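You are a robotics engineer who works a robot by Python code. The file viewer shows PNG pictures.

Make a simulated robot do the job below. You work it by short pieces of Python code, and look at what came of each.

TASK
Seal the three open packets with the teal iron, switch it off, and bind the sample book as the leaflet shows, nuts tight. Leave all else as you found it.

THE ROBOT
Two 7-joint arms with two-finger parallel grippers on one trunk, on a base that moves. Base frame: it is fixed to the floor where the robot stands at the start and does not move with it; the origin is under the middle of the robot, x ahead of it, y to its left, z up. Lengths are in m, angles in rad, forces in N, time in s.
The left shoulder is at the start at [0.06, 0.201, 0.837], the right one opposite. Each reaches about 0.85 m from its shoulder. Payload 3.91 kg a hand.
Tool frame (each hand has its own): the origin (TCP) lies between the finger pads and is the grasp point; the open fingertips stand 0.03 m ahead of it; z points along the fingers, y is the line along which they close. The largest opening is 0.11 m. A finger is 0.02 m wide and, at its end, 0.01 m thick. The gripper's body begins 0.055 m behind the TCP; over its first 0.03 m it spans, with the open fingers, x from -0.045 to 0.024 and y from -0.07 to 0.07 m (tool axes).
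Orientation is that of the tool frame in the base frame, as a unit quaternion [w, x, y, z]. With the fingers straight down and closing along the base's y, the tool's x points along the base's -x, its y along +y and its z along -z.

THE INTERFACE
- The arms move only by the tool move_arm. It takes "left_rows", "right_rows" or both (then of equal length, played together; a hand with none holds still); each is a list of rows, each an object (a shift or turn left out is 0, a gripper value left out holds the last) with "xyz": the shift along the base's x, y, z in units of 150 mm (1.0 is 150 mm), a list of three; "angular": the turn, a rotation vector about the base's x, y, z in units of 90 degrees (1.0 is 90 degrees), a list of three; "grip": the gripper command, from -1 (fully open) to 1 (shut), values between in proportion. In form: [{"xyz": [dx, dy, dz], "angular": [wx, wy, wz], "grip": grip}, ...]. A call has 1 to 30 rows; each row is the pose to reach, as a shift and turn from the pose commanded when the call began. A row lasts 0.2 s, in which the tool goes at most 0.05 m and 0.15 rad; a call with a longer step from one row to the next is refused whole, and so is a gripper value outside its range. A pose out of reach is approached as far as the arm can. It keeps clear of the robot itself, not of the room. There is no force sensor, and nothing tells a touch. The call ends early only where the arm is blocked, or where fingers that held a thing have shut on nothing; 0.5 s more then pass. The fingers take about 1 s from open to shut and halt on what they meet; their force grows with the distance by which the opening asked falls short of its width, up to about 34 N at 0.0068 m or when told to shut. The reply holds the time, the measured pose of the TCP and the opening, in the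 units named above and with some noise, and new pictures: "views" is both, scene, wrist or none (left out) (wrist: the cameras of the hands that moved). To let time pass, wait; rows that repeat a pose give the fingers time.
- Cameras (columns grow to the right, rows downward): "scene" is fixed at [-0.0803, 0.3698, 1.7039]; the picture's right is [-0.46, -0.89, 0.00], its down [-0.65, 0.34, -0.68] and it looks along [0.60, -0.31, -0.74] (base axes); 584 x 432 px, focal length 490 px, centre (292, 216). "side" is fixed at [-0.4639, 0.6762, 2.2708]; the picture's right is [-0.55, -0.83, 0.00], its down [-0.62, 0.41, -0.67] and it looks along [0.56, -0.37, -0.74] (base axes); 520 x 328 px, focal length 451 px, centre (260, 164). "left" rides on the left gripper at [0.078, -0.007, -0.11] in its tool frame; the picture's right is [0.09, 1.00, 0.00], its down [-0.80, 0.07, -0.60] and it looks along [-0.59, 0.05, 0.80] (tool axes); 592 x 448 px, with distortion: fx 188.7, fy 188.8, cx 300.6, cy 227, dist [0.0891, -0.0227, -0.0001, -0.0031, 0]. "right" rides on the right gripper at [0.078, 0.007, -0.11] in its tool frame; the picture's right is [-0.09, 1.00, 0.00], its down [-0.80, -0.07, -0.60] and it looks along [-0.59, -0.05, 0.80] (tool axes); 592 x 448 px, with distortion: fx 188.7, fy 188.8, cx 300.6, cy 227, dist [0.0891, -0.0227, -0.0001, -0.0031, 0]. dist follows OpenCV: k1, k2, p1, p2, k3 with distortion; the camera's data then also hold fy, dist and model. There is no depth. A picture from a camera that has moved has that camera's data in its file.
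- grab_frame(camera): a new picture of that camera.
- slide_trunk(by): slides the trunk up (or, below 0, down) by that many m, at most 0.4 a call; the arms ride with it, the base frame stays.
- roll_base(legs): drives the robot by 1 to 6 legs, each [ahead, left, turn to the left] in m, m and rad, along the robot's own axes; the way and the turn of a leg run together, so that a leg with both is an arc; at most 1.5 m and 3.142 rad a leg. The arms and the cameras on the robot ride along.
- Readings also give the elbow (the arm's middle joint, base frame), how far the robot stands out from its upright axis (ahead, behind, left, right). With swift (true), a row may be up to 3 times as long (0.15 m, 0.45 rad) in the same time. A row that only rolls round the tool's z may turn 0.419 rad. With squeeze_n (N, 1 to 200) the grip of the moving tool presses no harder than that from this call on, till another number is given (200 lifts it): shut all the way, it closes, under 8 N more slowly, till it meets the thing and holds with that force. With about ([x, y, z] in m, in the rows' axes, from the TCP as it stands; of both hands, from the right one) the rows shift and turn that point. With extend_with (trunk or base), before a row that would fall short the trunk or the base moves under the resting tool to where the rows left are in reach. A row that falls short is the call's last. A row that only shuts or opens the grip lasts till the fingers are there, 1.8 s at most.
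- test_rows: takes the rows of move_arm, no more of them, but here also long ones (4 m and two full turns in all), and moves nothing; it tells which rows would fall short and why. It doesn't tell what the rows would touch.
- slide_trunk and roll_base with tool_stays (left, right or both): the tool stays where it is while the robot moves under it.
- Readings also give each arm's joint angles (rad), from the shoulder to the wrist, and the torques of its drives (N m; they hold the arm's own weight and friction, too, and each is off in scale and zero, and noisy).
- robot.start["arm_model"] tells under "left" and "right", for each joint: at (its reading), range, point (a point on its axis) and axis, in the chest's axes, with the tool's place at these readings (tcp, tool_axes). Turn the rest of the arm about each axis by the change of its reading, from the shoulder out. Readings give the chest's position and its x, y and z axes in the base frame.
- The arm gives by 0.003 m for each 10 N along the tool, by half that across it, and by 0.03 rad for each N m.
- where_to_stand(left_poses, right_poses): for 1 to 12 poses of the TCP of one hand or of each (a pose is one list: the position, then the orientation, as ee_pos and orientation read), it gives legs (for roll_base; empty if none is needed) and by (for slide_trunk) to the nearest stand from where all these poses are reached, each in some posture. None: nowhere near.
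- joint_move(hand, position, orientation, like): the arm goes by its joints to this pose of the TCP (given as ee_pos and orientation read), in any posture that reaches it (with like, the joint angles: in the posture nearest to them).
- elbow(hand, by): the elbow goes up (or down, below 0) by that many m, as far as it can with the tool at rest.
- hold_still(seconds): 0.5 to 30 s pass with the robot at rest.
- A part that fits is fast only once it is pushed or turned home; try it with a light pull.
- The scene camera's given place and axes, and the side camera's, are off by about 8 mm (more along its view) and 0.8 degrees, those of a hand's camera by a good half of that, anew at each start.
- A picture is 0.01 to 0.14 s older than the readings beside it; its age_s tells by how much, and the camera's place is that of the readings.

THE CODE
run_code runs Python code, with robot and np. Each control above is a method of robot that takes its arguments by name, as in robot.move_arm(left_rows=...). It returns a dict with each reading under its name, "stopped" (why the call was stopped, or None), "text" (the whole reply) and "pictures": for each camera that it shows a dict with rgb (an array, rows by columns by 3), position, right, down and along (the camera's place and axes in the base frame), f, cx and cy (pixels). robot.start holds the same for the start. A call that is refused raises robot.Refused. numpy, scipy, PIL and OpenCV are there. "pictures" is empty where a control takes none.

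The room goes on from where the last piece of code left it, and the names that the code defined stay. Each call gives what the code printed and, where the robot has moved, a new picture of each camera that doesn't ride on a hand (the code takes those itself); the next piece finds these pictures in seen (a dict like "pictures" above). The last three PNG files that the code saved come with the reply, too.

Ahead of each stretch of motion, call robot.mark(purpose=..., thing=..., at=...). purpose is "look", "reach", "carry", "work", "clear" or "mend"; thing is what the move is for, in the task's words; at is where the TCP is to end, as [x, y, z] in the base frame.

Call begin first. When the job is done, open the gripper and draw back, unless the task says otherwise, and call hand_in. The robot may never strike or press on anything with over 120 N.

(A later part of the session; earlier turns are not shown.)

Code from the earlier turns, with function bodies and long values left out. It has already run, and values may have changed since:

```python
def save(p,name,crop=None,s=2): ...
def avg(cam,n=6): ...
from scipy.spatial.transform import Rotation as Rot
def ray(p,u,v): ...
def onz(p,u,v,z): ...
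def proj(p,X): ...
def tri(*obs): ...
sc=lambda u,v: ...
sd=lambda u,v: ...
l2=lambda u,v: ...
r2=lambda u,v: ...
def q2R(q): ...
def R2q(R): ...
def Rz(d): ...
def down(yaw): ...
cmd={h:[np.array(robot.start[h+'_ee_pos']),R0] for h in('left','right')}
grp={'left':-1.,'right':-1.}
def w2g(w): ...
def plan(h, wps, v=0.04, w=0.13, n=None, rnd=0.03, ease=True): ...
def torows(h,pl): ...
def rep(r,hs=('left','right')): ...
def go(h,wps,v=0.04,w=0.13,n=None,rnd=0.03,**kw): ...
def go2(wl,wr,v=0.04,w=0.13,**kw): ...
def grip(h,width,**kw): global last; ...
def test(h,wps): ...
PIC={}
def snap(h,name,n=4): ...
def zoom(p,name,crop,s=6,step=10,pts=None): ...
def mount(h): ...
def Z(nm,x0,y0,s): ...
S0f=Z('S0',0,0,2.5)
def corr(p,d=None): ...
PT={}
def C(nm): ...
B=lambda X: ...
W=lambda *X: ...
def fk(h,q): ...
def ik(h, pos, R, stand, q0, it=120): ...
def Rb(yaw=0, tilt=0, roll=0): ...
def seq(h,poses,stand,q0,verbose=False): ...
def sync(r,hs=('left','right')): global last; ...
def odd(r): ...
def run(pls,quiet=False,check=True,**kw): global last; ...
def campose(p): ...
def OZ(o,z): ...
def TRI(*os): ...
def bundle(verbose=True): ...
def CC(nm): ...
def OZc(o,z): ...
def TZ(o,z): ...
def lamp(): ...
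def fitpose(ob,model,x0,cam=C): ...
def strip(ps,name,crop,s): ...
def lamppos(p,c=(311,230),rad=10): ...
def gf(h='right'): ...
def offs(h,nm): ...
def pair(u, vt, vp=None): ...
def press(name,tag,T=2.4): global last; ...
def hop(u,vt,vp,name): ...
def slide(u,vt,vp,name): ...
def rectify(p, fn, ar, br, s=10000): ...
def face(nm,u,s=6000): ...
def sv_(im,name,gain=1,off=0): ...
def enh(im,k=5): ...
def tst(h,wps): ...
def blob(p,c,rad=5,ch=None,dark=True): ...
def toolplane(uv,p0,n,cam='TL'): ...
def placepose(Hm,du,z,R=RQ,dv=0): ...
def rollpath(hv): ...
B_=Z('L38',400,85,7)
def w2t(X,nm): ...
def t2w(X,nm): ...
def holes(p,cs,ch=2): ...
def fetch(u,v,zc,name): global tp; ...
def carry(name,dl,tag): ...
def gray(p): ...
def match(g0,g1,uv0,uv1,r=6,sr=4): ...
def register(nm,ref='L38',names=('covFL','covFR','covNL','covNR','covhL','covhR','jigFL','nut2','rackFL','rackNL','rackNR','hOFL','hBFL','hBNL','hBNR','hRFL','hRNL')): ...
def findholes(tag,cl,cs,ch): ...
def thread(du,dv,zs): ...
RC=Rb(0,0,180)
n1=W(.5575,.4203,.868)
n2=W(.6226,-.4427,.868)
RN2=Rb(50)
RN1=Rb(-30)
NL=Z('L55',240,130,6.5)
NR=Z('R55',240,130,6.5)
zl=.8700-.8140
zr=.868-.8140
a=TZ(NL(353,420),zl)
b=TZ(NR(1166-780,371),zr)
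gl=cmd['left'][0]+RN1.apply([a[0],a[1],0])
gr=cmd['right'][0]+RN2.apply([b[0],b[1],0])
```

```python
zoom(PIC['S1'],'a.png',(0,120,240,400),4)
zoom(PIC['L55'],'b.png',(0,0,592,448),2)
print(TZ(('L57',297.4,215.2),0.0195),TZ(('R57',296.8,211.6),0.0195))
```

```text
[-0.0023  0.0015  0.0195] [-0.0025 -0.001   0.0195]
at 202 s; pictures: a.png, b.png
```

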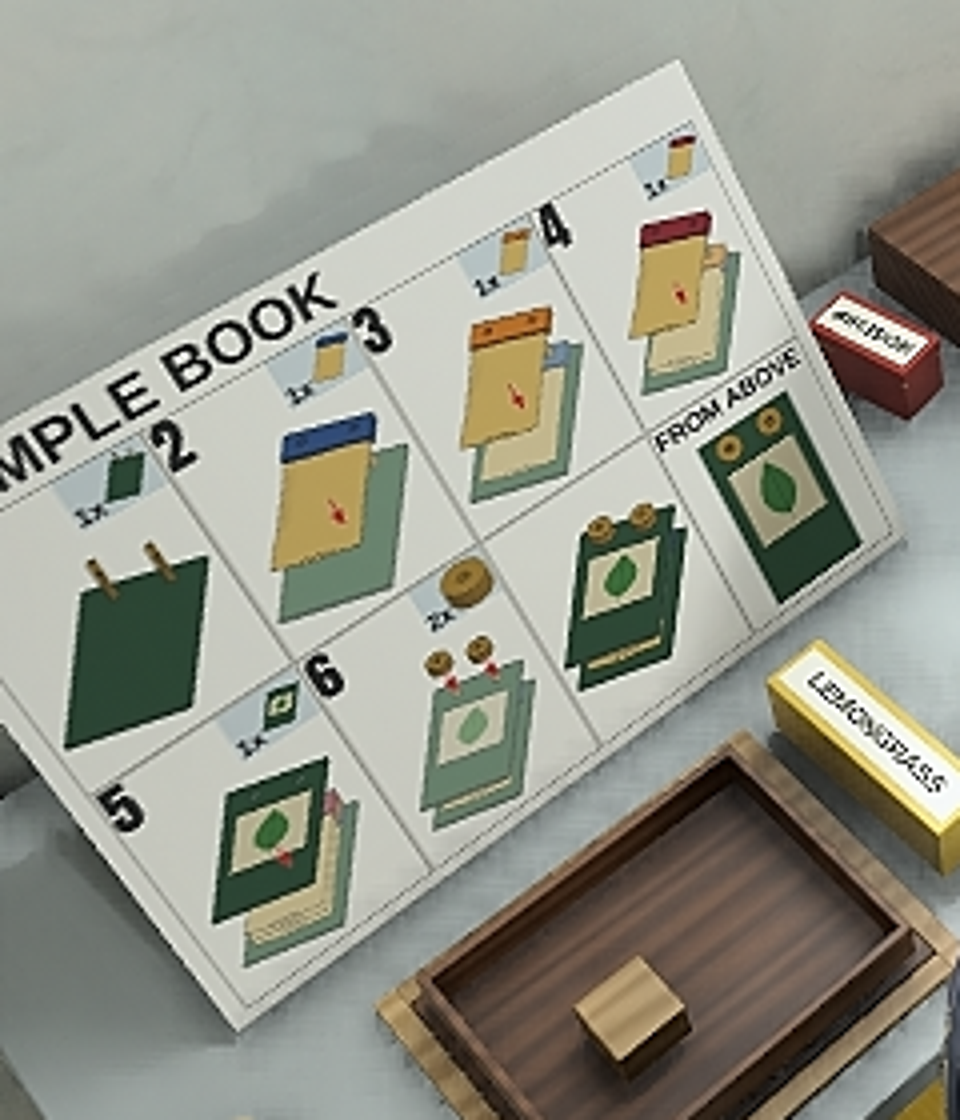

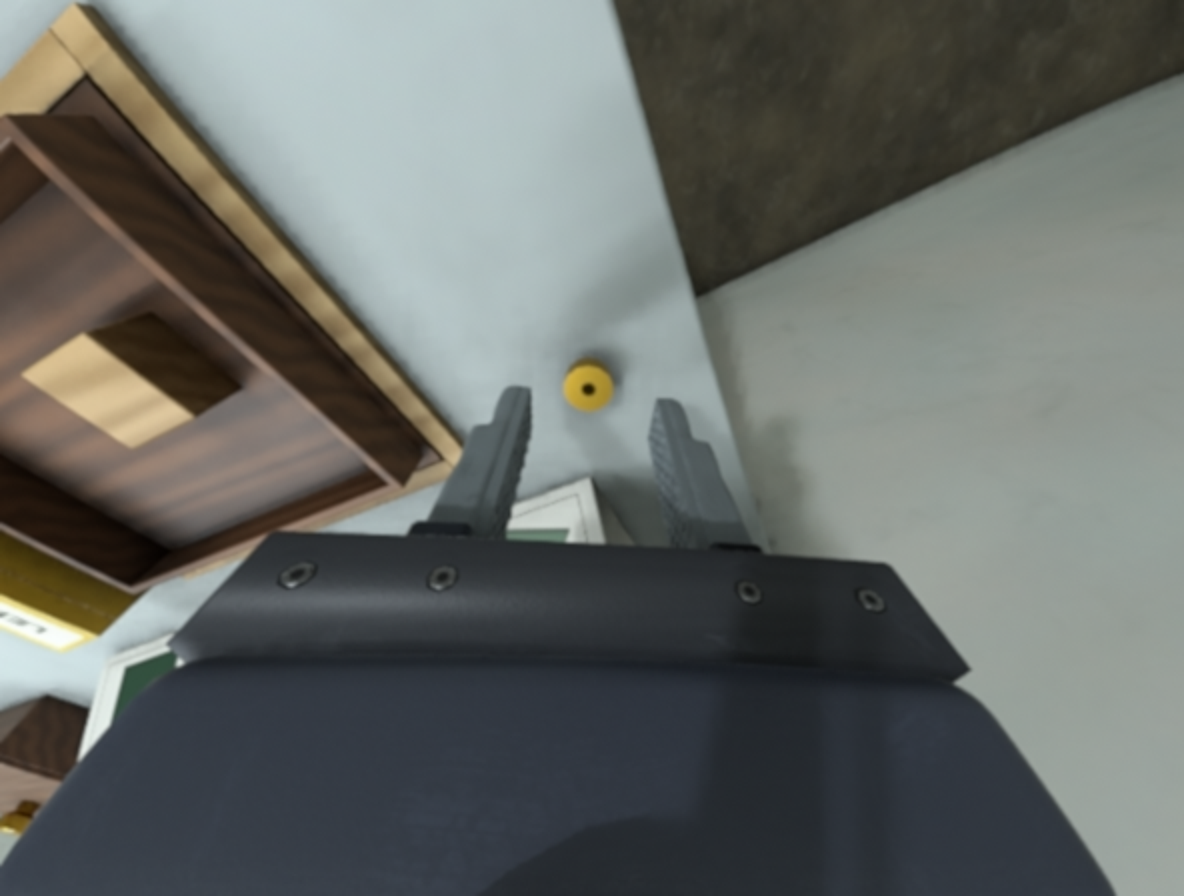

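```python
for a,b,c0,c1,h in (('L55','L57',(293.5,194),(297.4,215.2),'left'),('R55','R57',None,(296.8,211.6),'right')):
    if c0 is None: c0=proj(C(a),np.array([PT['nut2']]))[0]
    p0=blob(PIC[a],c0,5,0)[0];p1=blob(PIC[b],c1,7,0)[0]
    X,e=TRI((a,*p0),(b,*p1));print(p0,p1,X,e)
    Xc,e=tri((CC(a),*p0),(CC(b),*p1));print(B(Xc),e)
    t,R=campose(PIC[b]);print('tool',R.inv().apply(W(X)-t),'cmd-based',cmd[h][1].inv().apply(Xc-cmd[h][0]))
    for z in(.015,.017,.019):print(z,TZ((b,*p1),z))
```

```text
[293.8409 194.2569] [297.3991 215.3099] [0.5629 0.4172 0.8105] [0.1 0.1]
[0.5517 0.4216 0.8298] [0.0004 0.0004]
tool [-0.0038  0.0018  0.0217] cmd-based [0.009  0.0001 0.0017]
0.015 [0.0005 0.0013 0.015 ]
0.017 [-0.0008  0.0014  0.017 ]
0.019 [-0.0021  0.0015  0.019 ]
[298.9572 186.6217] [296.7877 211.7091] [ 0.6271 -0.4404  0.806 ] [0.9 0.9]
[ 0.6164 -0.4481  0.8292] [0.0003 0.0003]
tool [-0.0073 -0.0024  0.0273] cmd-based [0.007  0.0005 0.0041]
0.015 [ 0.0002 -0.0006  0.015 ]
0.017 [-0.001  -0.0008  0.017 ]
0.019 [-0.0023 -0.0009  0.019 ]
at 202 s; pictures: none, as the robot has not moved
```

```python
robot.mark(purpose='reach',thing='nuts',at=[float(x) for x in cmd['right'][0]])
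r=robot.move_arm(left_rows=[{'grip':1}],right_rows=[{'grip':1}]);last=r;grp['left']=grp['right']=1.0
print(r['text'])
snap('left','L58');snap('right','R58');snap('scene','S58')
strip([PIC['L58'],PIC['R58']],'a.png',(250,165,350,265),8)
for b,c in(('L58',(297.4,215.2)),('R58',(296.8,211.6))):
    p1=blob(PIC[b],c,7,0)[0];print(p1,[TZ((b,*p1),z) for z in(.017,.019)])
```

```text
time: 202.7
left_ee_pos: [0.3959, 0.5749, 0.8317]
left_orientation: [0.001, 0.101, 0.995, -0.003]
left_gripper_width: 0.0211
left_joint angles: [0.737, 0.689, -0.572, 1.269, 0.262, 0.953, -1.461]
left_joint torques: [-2.37, -12.64, -2.11, -6.75, -0.15, 0.1, 0.03]
left_elbow: [0.3136, 0.3342, 1.219]
right_ee_pos: [0.7304, -0.2216, 0.8336]
right_orientation: [0.002, -0.563, 0.827, 0.002]
right_gripper_width: 0.0215
right_joint angles: [-0.148, 1.127, -0.052, 0.965, -0.33, 1.112, -0.916]
right_joint torques: [-6.93, -14.14, 1.74, -7.07, -0.05, -0.02, 0.04]
right_elbow: [0.4604, -0.3021, 1.1782]
left joints allow a turn about the tool's z of: [1.92, -4.887]
right joints allow a turn about the tool's z of: [4.363, -2.269]
trunk travel left (down, up): [-0.469, 0.121]
robot x, y, heading: [0.0956, -0.0949, 0.001]
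stands out: [0.695, 0.287, 0.728, 0.287]
chest position: [0.099, -0.0931, 1.0251]
chest axes: [[1.0, 0.0, -0.0023], [0.0, 1.0, -0.0013], [0.0023, 0.0013, 1.0]]
[295.412  214.3135] [array([-0.0001, -0.0002,  0.017 ]), array([-0.0014, -0.0001,  0.019 ])]
[297.6681 211.3708] [array([-0.0008, -0.0001,  0.017 ]), array([-0.002 , -0.0003,  0.019 ])]
at 203 s; pictures: scene, side, a.png
```

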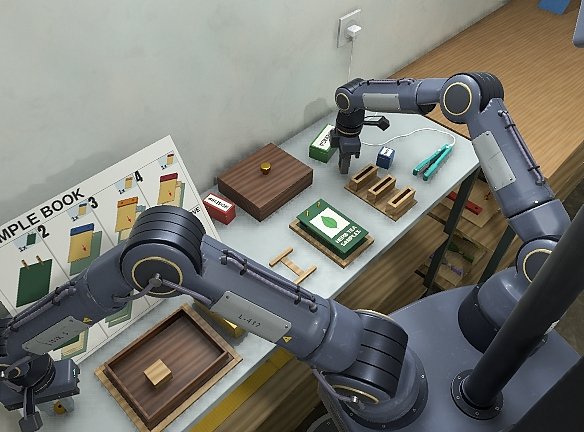

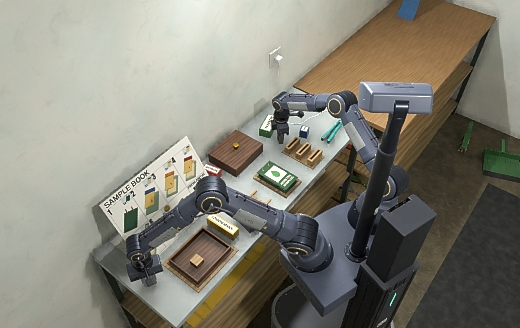

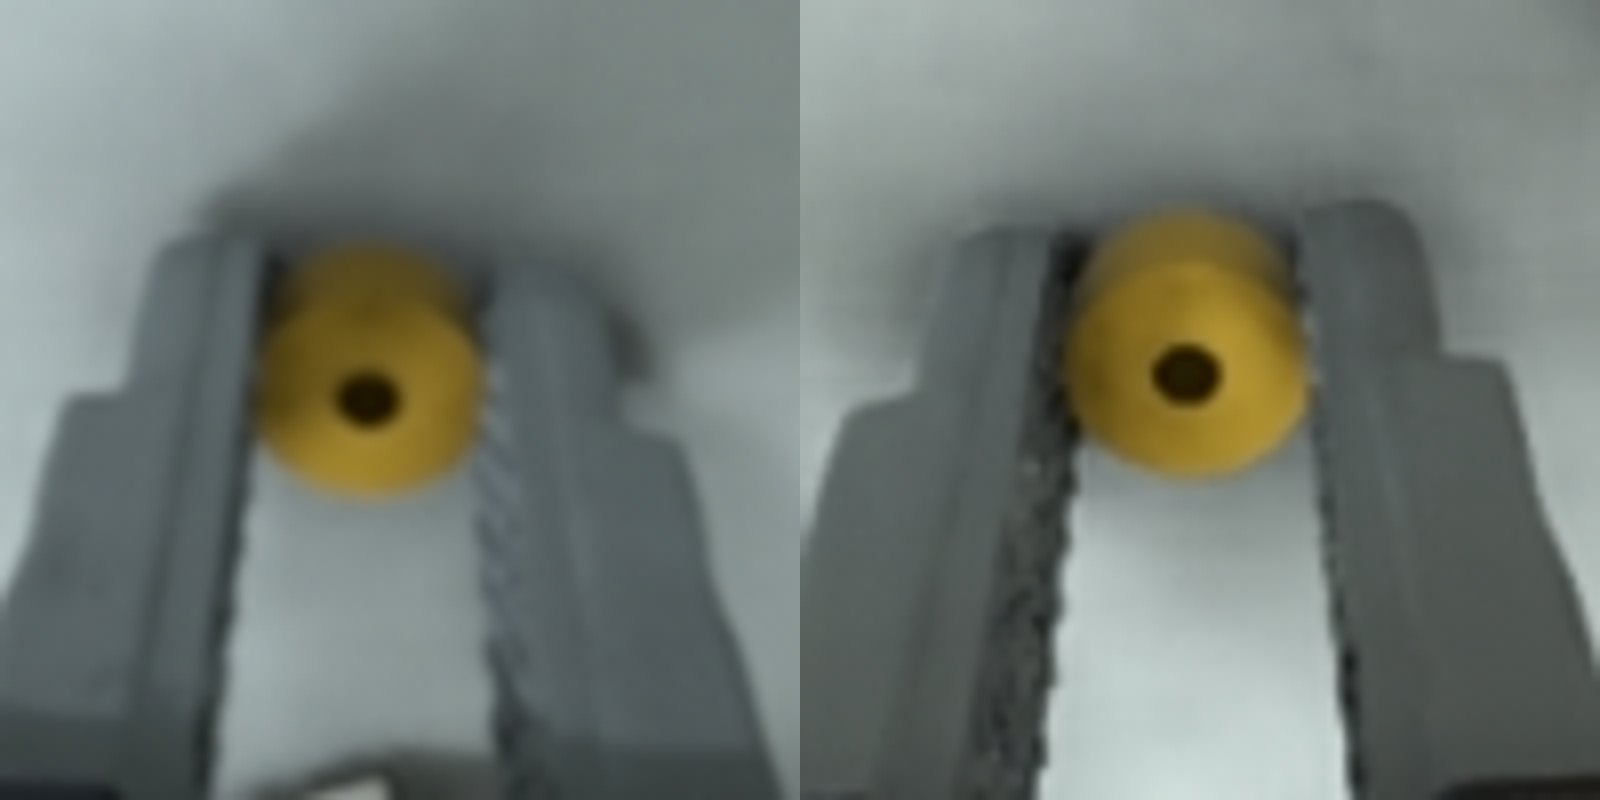

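```python
NO={'left':np.array([-0.0010,-0.0001,0]),'right':np.array([-0.0017,-0.0002,0])}
POST={'left':np.array([0.5530,-0.2247]),'right':np.array([0.5530,-0.2647])}
def npose(h,uv,z,yaw):
    R=Rb(yaw);return W(uv[0],uv[1],z)-R.apply(NO[h]),R
bl=B(cmd['left'][0]);br=B(cmd['right'][0]);print(bl,br)
pr,Rr=npose('right',POST['right'],0.915,175)
wr=[(W(br[0],br[1],0.87),Rb(50)),(W(br[0]-.005,br[1]+.01,0.925),Rb(70)),(W(0.56,-0.285,0.93),Rb(165)),(pr,Rr)]
wl=[(W(bl[0],bl[1],0.87),Rb(-30)),(W(bl[0]-.03,bl[1]-.01,0.93),Rb(-15)),(W(0.48,0.10,0.935),Rb(70))]
robot.mark(purpose='carry',thing='nuts',at=[float(x) for x in pr])
r=go2(wl,wr,v=0.04,w=0.13)
print(r['text'])
snap('right','R59');snap('left','L59');snap('scene','S59')
zoom(PIC['R59'],'a.png',(220,120,380,260),7)
zoom(PIC['L59'],'b.png',(0,0,592,448),2)
```

```text
[0.5595 0.4171 0.8315] [ 0.6213 -0.443   0.8333]
left t 207.1 pos [0.4228, 0.2492, 0.9342] err mm [ 0.2  0.6 -0.8] rot err [ 0.004 -0.001  0.   ] w 0.0211 
   q [-0.784, 0.199, -1.232, 2.114, -0.183, 0.817, 1.236] tq [-1.07, -0.7, 0.03, -5.98, -0.21, 0.16, -0.04]
right t 207.1 pos [0.6102, -0.0728, 0.9147] err mm [-0.2  0.4 -0.3] rot err [-0.004  0.002 -0.003] w 0.0215 
   q [-0.262, 0.948, 0.391, 1.325, -0.67, 1.201, -2.506] tq [-5.9, -12.07, 4.16, -5.65, -0.1, -0.14, 0.07]
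time: 207.1
left_ee_pos: [0.4228, 0.2492, 0.9342]
left_orientation: [0.002, -0.699, 0.715, 0.001]
left_gripper_width: 0.0211
left_joint angles: [-0.784, 0.199, -1.232, 2.114, -0.183, 0.817, 1.236]
left_joint torques: [-1.07, -0.7, 0.03, -5.98, -0.21, 0.16, -0.04]
left_elbow: [0.2035, 0.1792, 1.3519]
right_ee_pos: [0.6102, -0.0728, 0.9147]
right_orientation: [0.002, 0.993, 0.118, -0.001]
right_gripper_width: 0.0215
right_joint angles: [-0.262, 0.948, 0.391, 1.325, -0.67, 1.201, -2.506]
right_joint torques: [-5.9, -12.07, 4.16, -5.65, -0.1, -0.14, 0.07]
right_elbow: [0.4239, -0.2951, 1.2349]
left joints allow a turn about the tool's z of: [4.363, -2.967]
right joints allow a turn about the tool's z of: [6.283, -0.524]
trunk travel left (down, up): [-0.469, 0.121]
robot x, y, heading: [0.0956, -0.0949, 0.001]
stands out: [0.616, 0.287, 0.391, 0.288]
chest position: [0.0985, -0.0937, 1.0255]
chest axes: [[1.0, 0.0, -0.0019], [0.0, 1.0, -0.0007], [0.0019, 0.0007, 1.0]]
at 207 s; pictures: scene, side, a.png, b.png
```

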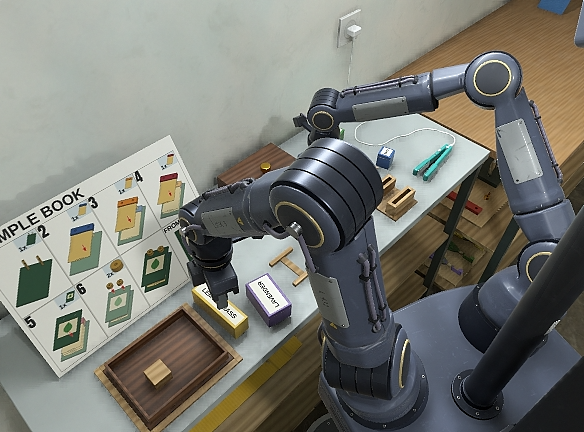

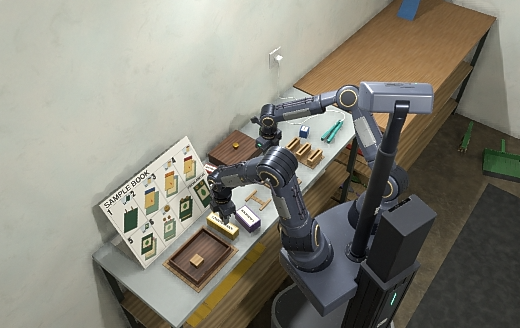

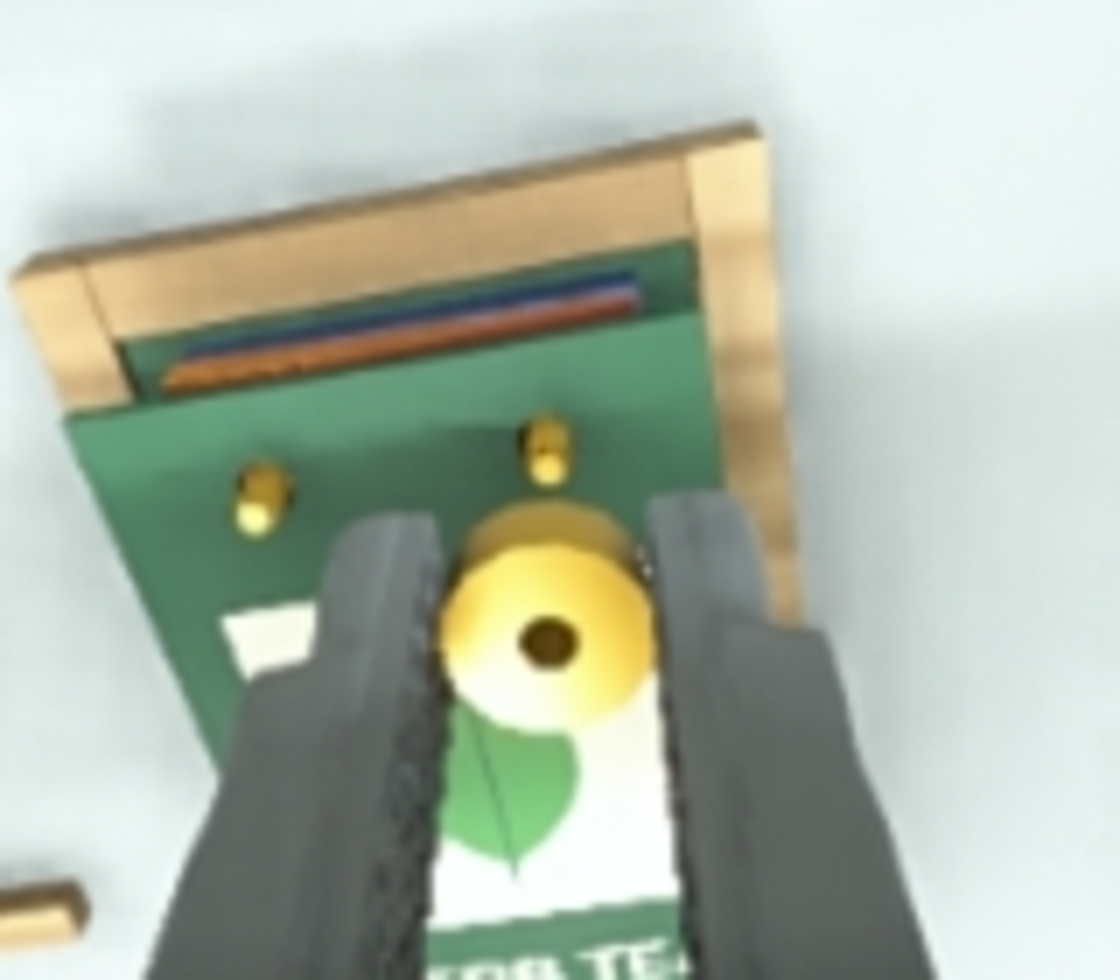

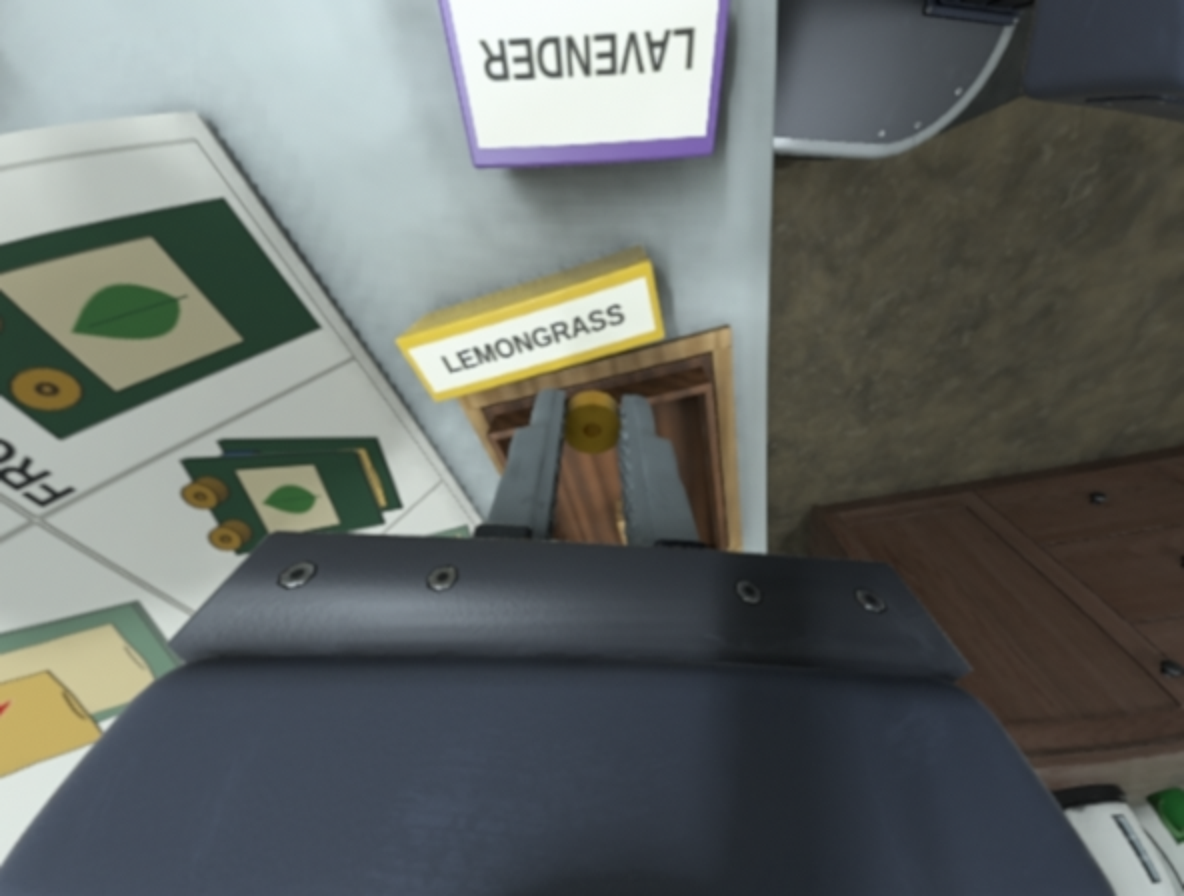

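```python
zoom(PIC['R59'],'a.png',(245,165,325,235),14)
z=Z('R59',220,120,7)
for nm,o,zz in(('Ltip',z(254,518),.8495),('Rtip',z(548,469),.8495),('Lbase',z(266,484),.8375),('Rbase',z(546,437),.8375)):
    print(nm,OZ(o,zz),OZc(o,zz),TZ(o,0.915-zz))
p1=blob(PIC['R59'],(297.7,211.4),7,0)[0];print(p1,TZ(('R59',*p1),.0185))
offs('right','R59')
```

```text
Ltip [ 0.5509 -0.2243  0.8495] [ 0.5505 -0.2234  0.8495] [-0.0078 -0.0412  0.0655]
Rtip [ 0.5509 -0.2651  0.8495] [ 0.5507 -0.2639  0.8495] [-0.0041 -0.0008  0.0655]
Lbase [ 0.5502 -0.2236  0.8375] [ 0.5499 -0.2227  0.8375] [-0.0085 -0.0418  0.0775]
Rbase [ 0.5502 -0.2646  0.8375] [ 0.55   -0.2634  0.8375] [-0.0048 -0.0012  0.0775]
[297.8718 211.3136] [-0.0017 -0.0001  0.0185]
right ee-cmd [-0.029   0.4524 -0.3   ] cam-cmd [ 0.97   -1.1933  1.2733] [-0.002   0.0026 -0.003 ]
at 207 s; pictures: a.png
```

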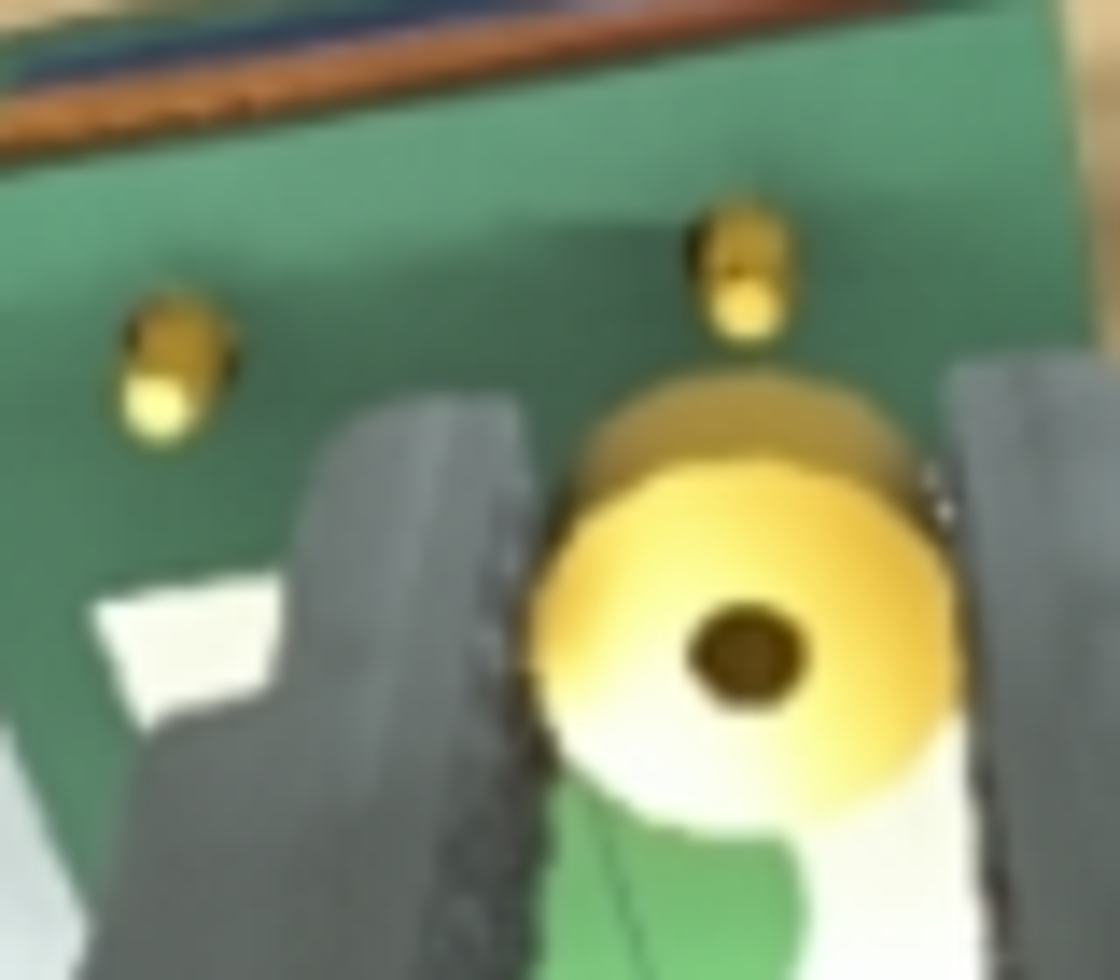

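```python
z=Z('R59',245,165,14)
oR=z(748,308);oL=z(158,408)
for zt in(.062,.063,.064,.0655):
    a,b=TZ(oR,zt),TZ(oL,zt);print(zt,a,b,np.linalg.norm(a-b))
PR=np.array([0.5515,-0.2640])
p,R=npose('right',PR,0.888,175)
robot.mark(purpose='carry',thing='nut',at=[float(x) for x in p])
go('right',[(p,R)],v=0.015)
snap('right','R60')
zoom(PIC['R60'],'a.png',(235,165,325,235),13)
offs('right','R60')
```

```text
0.062 [-0.0025 -0.0005  0.062 ] [-0.0063 -0.0401  0.062 ] 0.03987411426548739
0.063 [-0.0029 -0.0005  0.063 ] [-0.0067 -0.0404  0.063 ] 0.04012293974345675
0.064 [-0.0034 -0.0006  0.064 ] [-0.0072 -0.0407  0.064 ] 0.04037176522142612
0.0655 [-0.0041 -0.0006  0.0655] [-0.008  -0.0412  0.0655] 0.04074500343838017
right t 208.1 pos [0.6093, -0.0745, 0.8886] err mm [ 0.6 -1.5  0.6] rot err [-0.004  0.002 -0.003] w 0.0215 
   q [-0.251, 0.983, 0.375, 1.353, -0.693, 1.14, -2.491] tq [-5.81, -12.7, 4.55, -5.53, -0.04, -0.06, 0.06]
right ee-cmd [ 0.0735 -1.5693  0.6   ] cam-cmd [-0.2985 -1.1891  0.3539] [-0.006   0.0043 -0.0036]
at 208 s; pictures: scene, side, a.png
```

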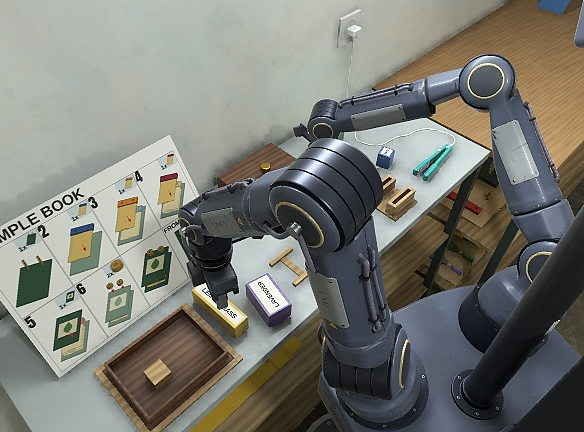

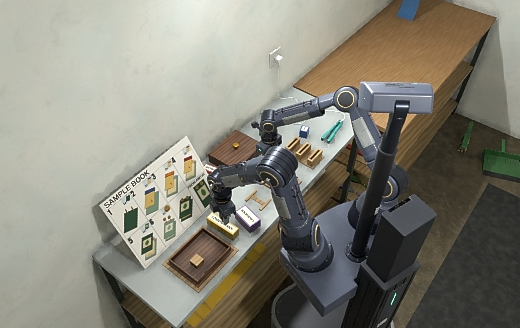

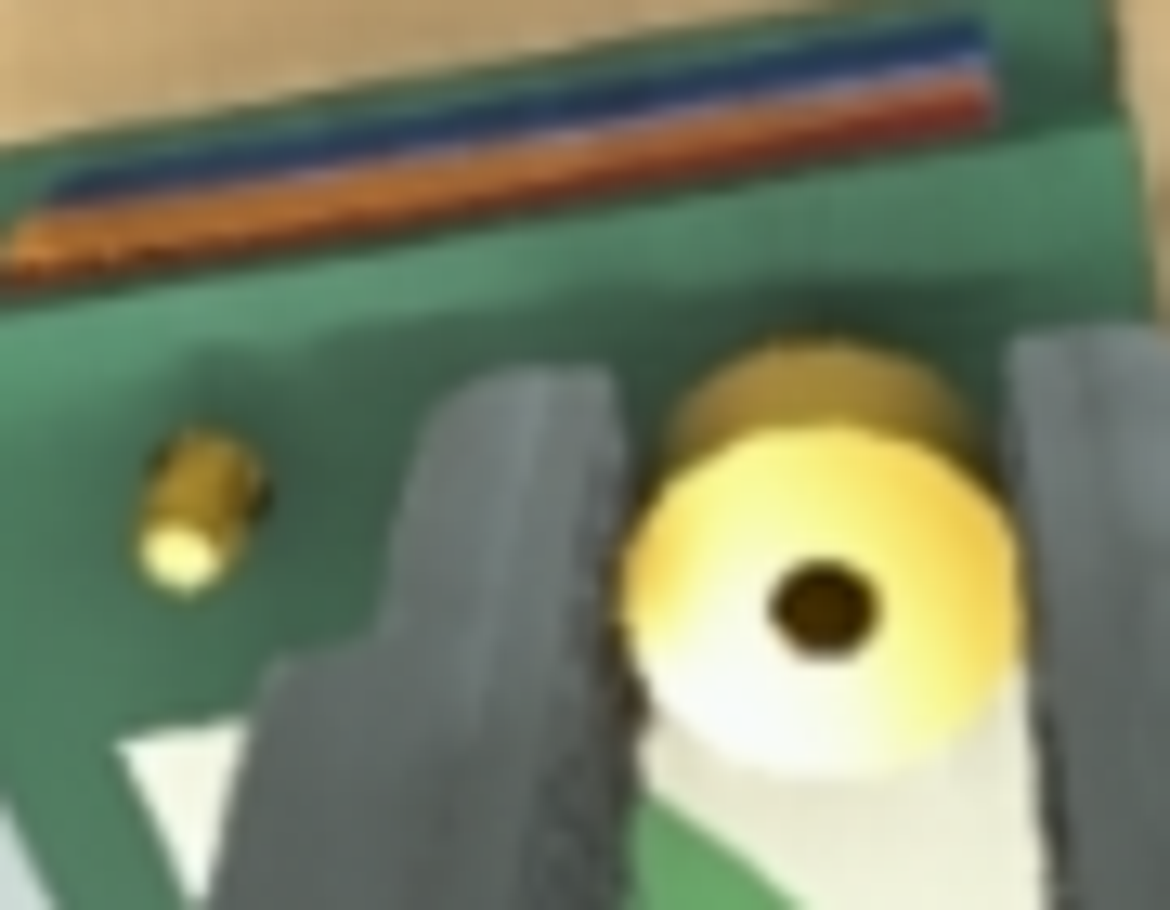

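```python
z=Z('R60',235,165,13);z9=Z('R59',220,120,7);z14=Z('R59',245,165,14)
for nm,o9,o,zt in(('Ltip',oL,z(182,560),.063),('covcorner',z9(698,312),z(1128,120),.076),('label',z14(88,602),z(113,744),.076),('blue',z9(636,271),z(985,15),.098)):
    a=TZ(o9,zt);b=TZ(o,zt-.027);print(nm,a,b,(b-a)*1000)
def rd(h,n=8):
    rs=[robot.grab_frame(camera=h) for i in range(n)]
    return rs
r=robot.grab_frame(camera='right');print(r.keys())
```

```text
Ltip [-0.0067 -0.0404  0.063 ] [-0.0055 -0.0411  0.036 ] [  1.2153  -0.6986 -27.    ]
covcorner [0.0112 0.0204 0.076 ] [0.0127 0.0199 0.049 ] [  1.5367  -0.4865 -27.    ]
label [-0.0285 -0.0534  0.076 ] [-0.0278 -0.0548  0.049 ] [  0.746   -1.3953 -27.    ]
blue [0.0102 0.0132 0.098 ] [0.0122 0.0121 0.071 ] [  1.9973  -1.1572 -27.    ]
dict_keys(['stopped', 'text', 'taken', 'pictures'])
at 208 s; pictures: none, as the robot has not moved
```

```python
AM=robot.start['arm_model']
print(type(AM['right']), AM['right'] if not isinstance(AM['right'],dict) else {k:(v if k!='joints' else v[:2]) for k,v in AM['right'].items()})
T0=dict(last)
PR=np.array([0.5516,-0.2630])
p1,R=npose('right',PR,0.886,175);p,R=npose('right',PR,0.880,175)
robot.mark(purpose='carry',thing='nut',at=[float(x) for x in p])
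go('right',[(p1,R),(p,R)],v=0.004,rnd=0)
snap('right','R61')
zoom(PIC['R61'],'a.png',(235,165,325,235),13)
offs('right','R61')
```

```text
<class 'dict'> {'at': [0.15272, -0.18448, 0.17261, 1.42454, -0.33563, 1.88722, -0.09023], 'range': [[-2.25147, 2.25147], [-1.46608, 2.05949], [-2.56563, 2.56563], [0.03491, 2.6529], [-2.86234, 2.86234], [-2.00713, 2.00713], [-3.00197, 3.00197]], 'point': [[0.0591, -0.1456, -0.1507], [0.059, -0.2006, 0.0005], [0.0405, -0.232, 0.0951], [-0.0027, -0.3054, 0.3159], [0.0917, -0.3139, 0.3471], [0.2925, -0.332, 0.4134], [0.2926, -0.3321, 0.3434]], 'axis': [[0.0012, 0.342, -0.9397], [0.1518, 0.9288, 0.3382], [-0.1824, -0.31, 0.9331], [-0.0174, 0.9499, 0.3122], [0.946, -0.0855, 0.3127], [0.0902, 0.9959, -0.0008], [0.0015, -0.0009, -1.0]], 'slides': [False, False, False, False, False, False, False], 'tcp': [0.2928, -0.3322, 0.2084], 'tool_axes': [[-1.0, 0.0001, -0.0015], [0.0001, 1.0, -0.0009], [0.0015, -0.0009, -1.0]]}
right t 209.0 pos [0.6086, -0.0734, 0.8803] err mm [ 0.1 -1.3  0.3] rot err [-0.004  0.002 -0.003] w 0.0215 
   q [-0.251, 0.995, 0.37, 1.356, -0.698, 1.126, -2.484] tq [-5.81, -12.22, 4.23, -5.8, -0.1, -0.13, 0.05]
right ee-cmd [-0.3369 -1.3029  0.3   ] cam-cmd [ 0.7046 -0.6735  1.6985] [-0.0044  0.002  -0.0055]
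at 209 s; pictures: scene, side, a.png
```

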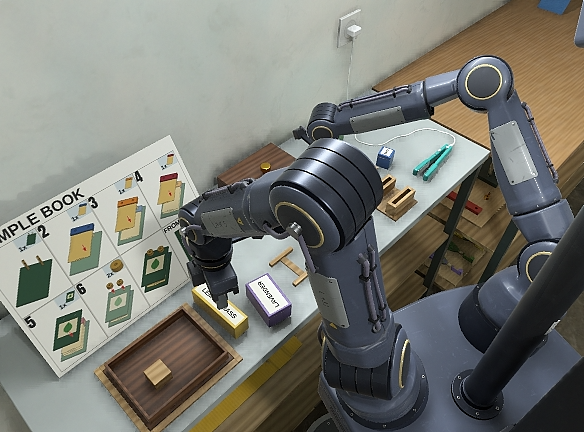

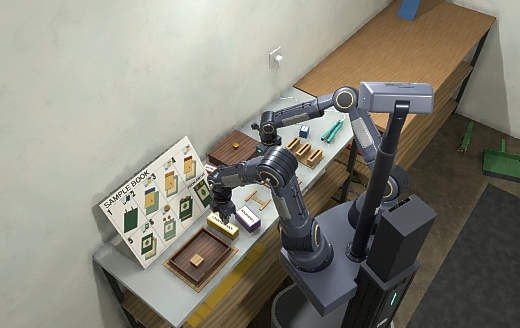

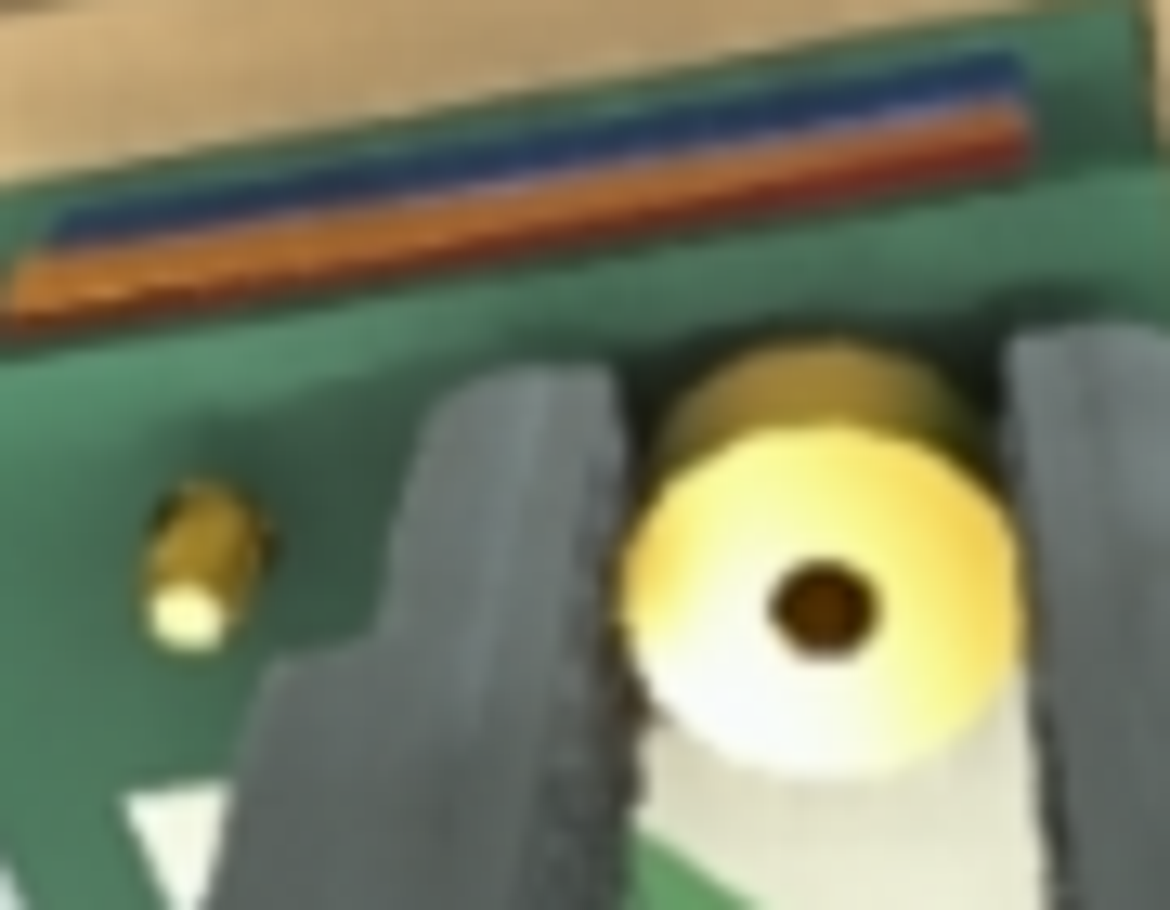

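```python
print(TZ(Z('R61',235,165,13)(185,618),.028))
def jac(h,q):
    m=AM[h];P=np.array(m['point']);A=np.array(m['axis']);t=np.array(m['tcp'])
    for i in range(7):
        Ri=Rot.from_rotvec(A[i]/np.linalg.norm(A[i])*(q[i]-m['at'][i]));o=P[i].copy()
        if i<6: P[i+1:]=o+Ri.apply(P[i+1:]-o);A[i+1:]=Ri.apply(A[i+1:])
        t=o+Ri.apply(t-o)
    return np.array([np.r_[np.cross(A[i],t-P[i]),A[i]] for i in range(7)]),t
def frc(h,r,r0):
    J,_=jac(h,r[h+'_joint angles']);d=np.array(r[h+'_joint torques'])-np.array(r0[h+'_joint torques'])
    w=np.array([1,1,1,1,3,3,0])
    F=np.linalg.lstsq(J[:,:3]*w[:,None],d*w,rcond=None)[0]
    return B(F),d[6]   # force the hand exerts
print(frc('right',last,T0))
for zc in(0.877,0.8745,0.872):
    p,R=npose('right',PR,zc,175)
    r=go('right',[(p,R)],n=1)
    F,t7=frc('right',r,T0);print(zc,F,t7)
    if F[2]<-4: break
snap('right','R62')
zoom(PIC['R62'],'a.png',(235,165,325,235),13)
offs('right','R62')
```

```text
[-0.0049 -0.0391  0.028 ]
(array([ 0.6445, -0.0289, -0.9911]), np.float64(-0.009999999999999995))
right t 209.6 pos [0.6094, -0.0742, 0.8775] err mm [ 0.9 -2.1  0.5] rot err [-0.004  0.002 -0.003] w 0.0215 
   q [-0.25, 1.002, 0.368, 1.356, -0.702, 1.117, -2.484] tq [-5.28, -12.61, 4.93, -5.36, 0.06, -0.21, 0.01]
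0.877 [ 0.3104  0.3562 -0.4904] -0.049999999999999996
right t 209.9 pos [0.6093, -0.0741, 0.8773] err mm [ 0.8 -2.   2.8] rot err [-0.002  0.002  0.003] w 0.0215 
   q [-0.25, 1.004, 0.37, 1.356, -0.702, 1.117, -2.491] tq [-5.5, -9.85, 4.47, -4.75, 0.02, -0.96, -0.01]
0.8745 [ 3.2993  2.3951 -6.7821] -0.06999999999999999
right ee-cmd [ 0.1017 -2.1904  2.8   ] cam-cmd [ 0.4167 -1.26    3.2669] [-0.0023  0.0013  0.0034]
at 210 s; pictures: scene, side, a.png
```

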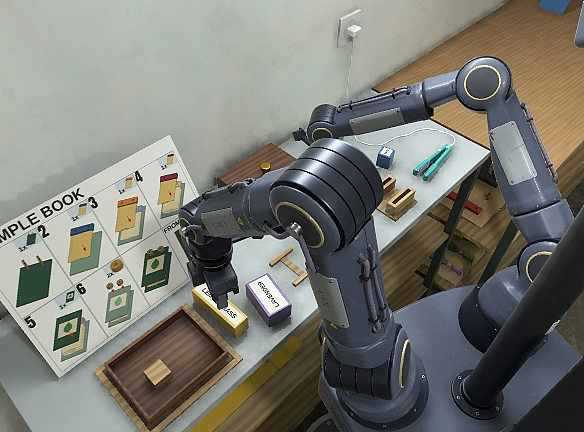

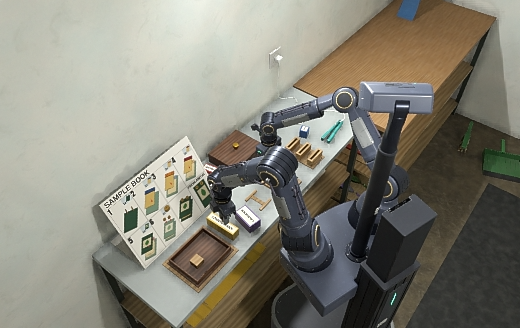

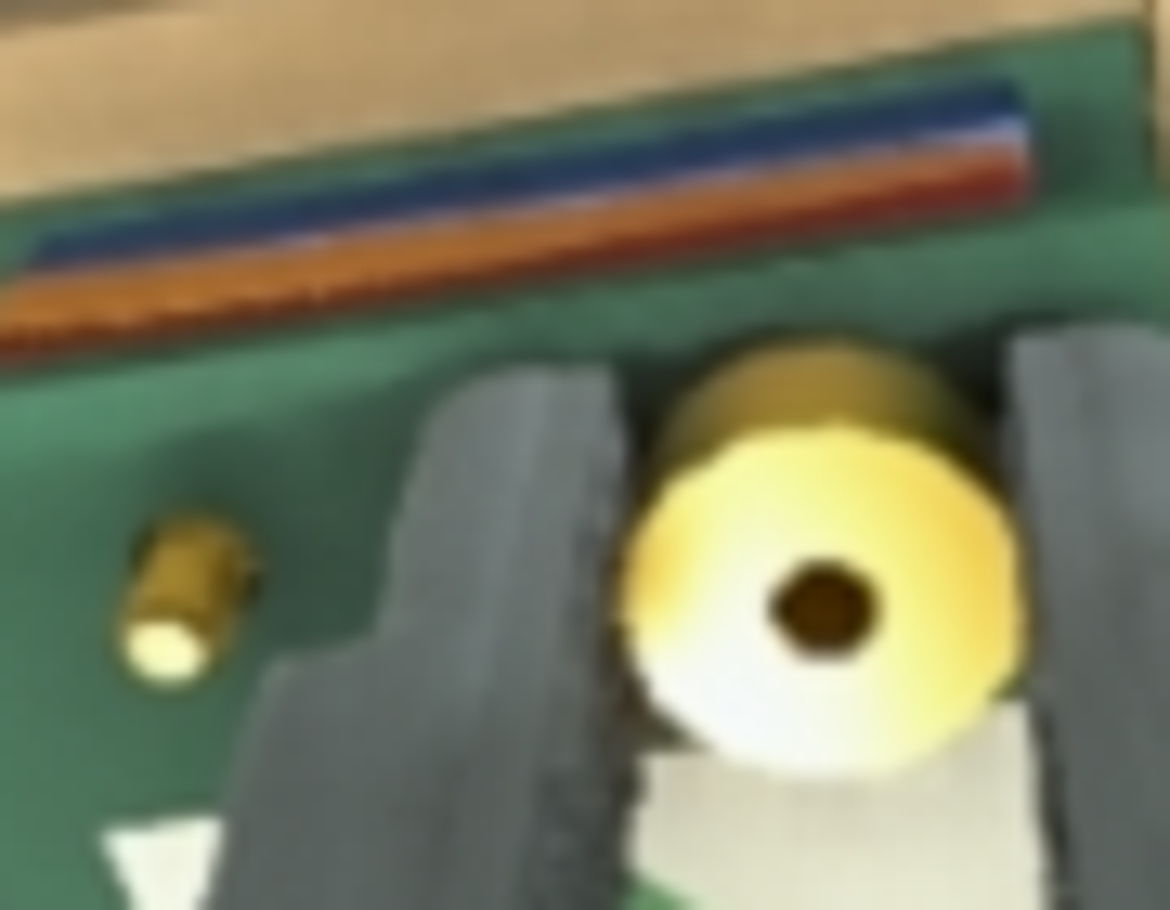

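```python
print(TZ(Z('R62',235,165,13)(165,652),.025))
YAW={'right':175.,'left':70.};ZC={'right':0.8745}
def screw(h,uv,dyaw,dz,step=22.5,**kw):
    n=int(np.ceil(abs(dyaw)/step-1e-6));pl=[]
    for i in range(1,n+1):
        p,R=npose(h,uv,ZC[h]+dz*i/n,YAW[h]+dyaw*i/n);pl.append((p,R,grp[h]))
    r=run({h:pl},quiet=True,**kw);YAW[h]+=dyaw;ZC[h]+=dz
    F,t7=frc(h,r,T0);q=r[h+'_orientation'];Rm=Rot.from_quat([q[1],q[2],q[3],q[0]])
    print(f"t {r['time']} yaw {YAW[h]:.0f} zc {ZC[h]:.4f} z {r[h+'_ee_pos'][2]:.4f} err",np.round(B(np.array(r[h+'_ee_pos'])-cmd[h][0])*1000,1),'rot',np.round((Rm*cmd[h][1].inv()).as_rotvec(),3),'F',np.round(F,1),'t7',r[h+'_joint torques'][6],'q7',r[h+'_joint angles'][6],'w',r[h+'_gripper_width'])
    return r,F,t7
robot.mark(purpose='work',thing='nut',at=[float(x) for x in npose('right',PR,0.871,0)[0]])
try:
    screw('right',PR,-112.5,-0.0005)
except robot.Refused as e: print('refused',e)
snap('right','R63')
zoom(PIC['R63'],'a.png',(210,130,390,290),6)
```

```text
[-0.0054 -0.0397  0.025 ]
t 211.3 yaw 62 zc 0.8740 z 0.8766 err [ 1.  -1.5  2.6] rot [0.004 0.001 0.008] F [-0.3 -3.  -5.8] t7 0.07 q7 -0.764 w 0.0215
at 211 s; pictures: scene, side, a.png
```

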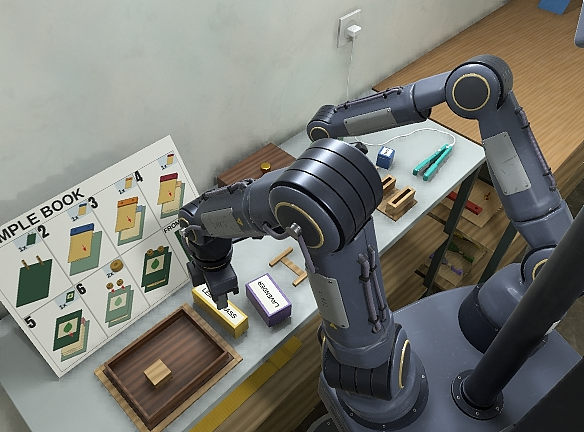

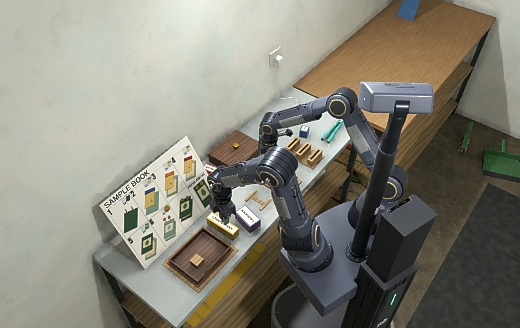

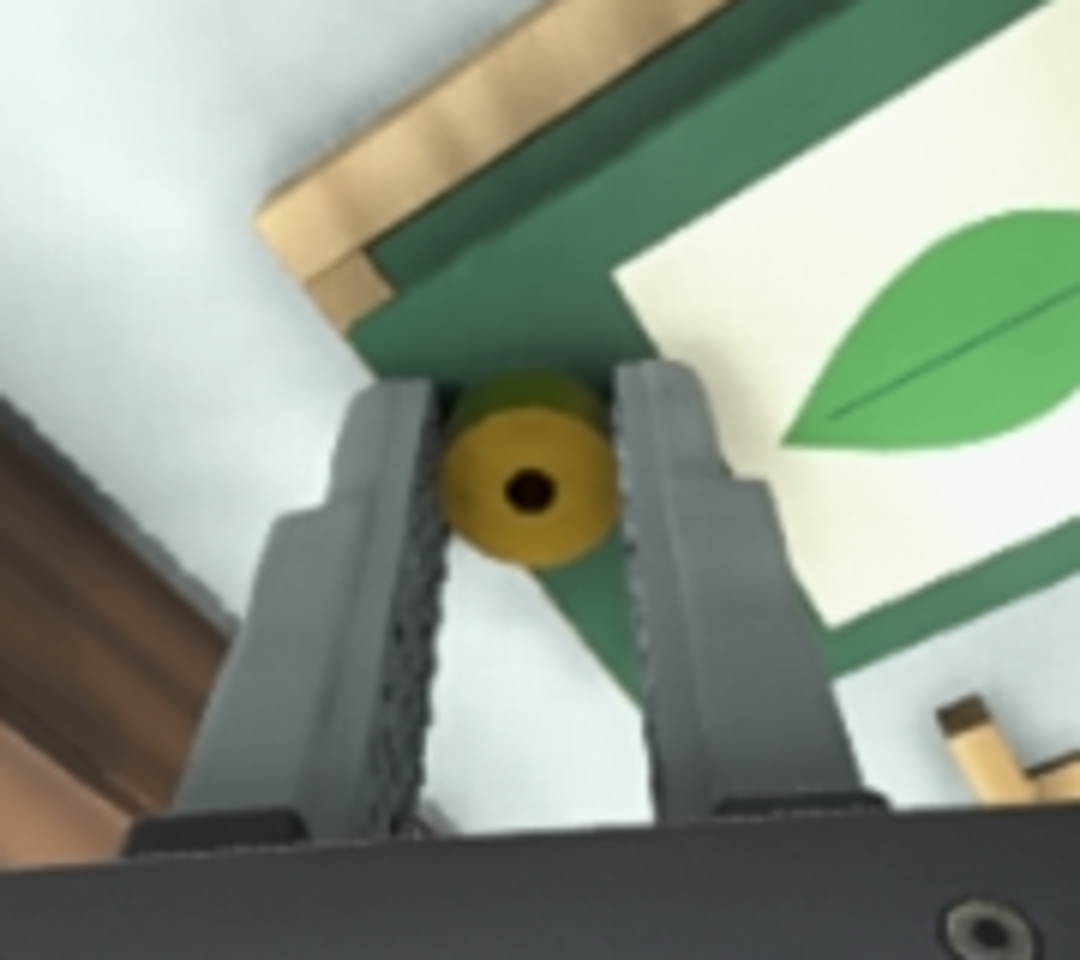

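```python
r,F,t7=screw('right',PR,-112.5,-0.0007)
snap('right','R64')
zoom(PIC['R64'],'a.png',(210,130,390,290),6,pts=None)
print(r['text'])
```

```text
t 212.8 yaw -50 zc 0.8733 z 0.8767 err [ 0.9 -1.   3.4] rot [-0.001 -0.004  0.002] F [-1.  -1.2 -4.8] t7 0.05 q7 0.915 w 0.0215
time: 212.8
left_ee_pos: [0.4218, 0.2499, 0.9331]
left_orientation: [0.001, -0.699, 0.715, 0.001]
left_gripper_width: 0.0211
left_joint angles: [-0.782, 0.199, -1.232, 2.115, -0.183, 0.817, 1.234]
left_joint torques: [-1.36, -0.59, 0.35, -5.94, -0.07, 0.15, 0.01]
left_elbow: [0.2035, 0.1792, 1.3519]
right_ee_pos: [0.6066, -0.0719, 0.8767]
right_orientation: [0.002, 0.269, 0.963, 0.0]
right_gripper_width: 0.0215
right_joint angles: [-0.77, 1.026, -0.506, 1.375, 0.134, 0.963, 0.915]
right_joint torques: [-5.62, -9.29, 0.01, -4.65, 0.62, 0.36, 0.05]
right_elbow: [0.3627, -0.1663, 1.2578]
right joints allow a turn about the tool's z of: [2.618, -4.538]
trunk travel left (down, up): [-0.469, 0.121]
robot x, y, heading: [0.0956, -0.095, 0.001]
stands out: [0.562, 0.287, 0.391, 0.298]
chest position: [0.0973, -0.0924, 1.026]
chest axes: [[1.0, 0.0, -0.0016], [0.0, 1.0, -0.0008], [0.0016, 0.0008, 1.0]]
at 213 s; pictures: scene, side, a.png
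```

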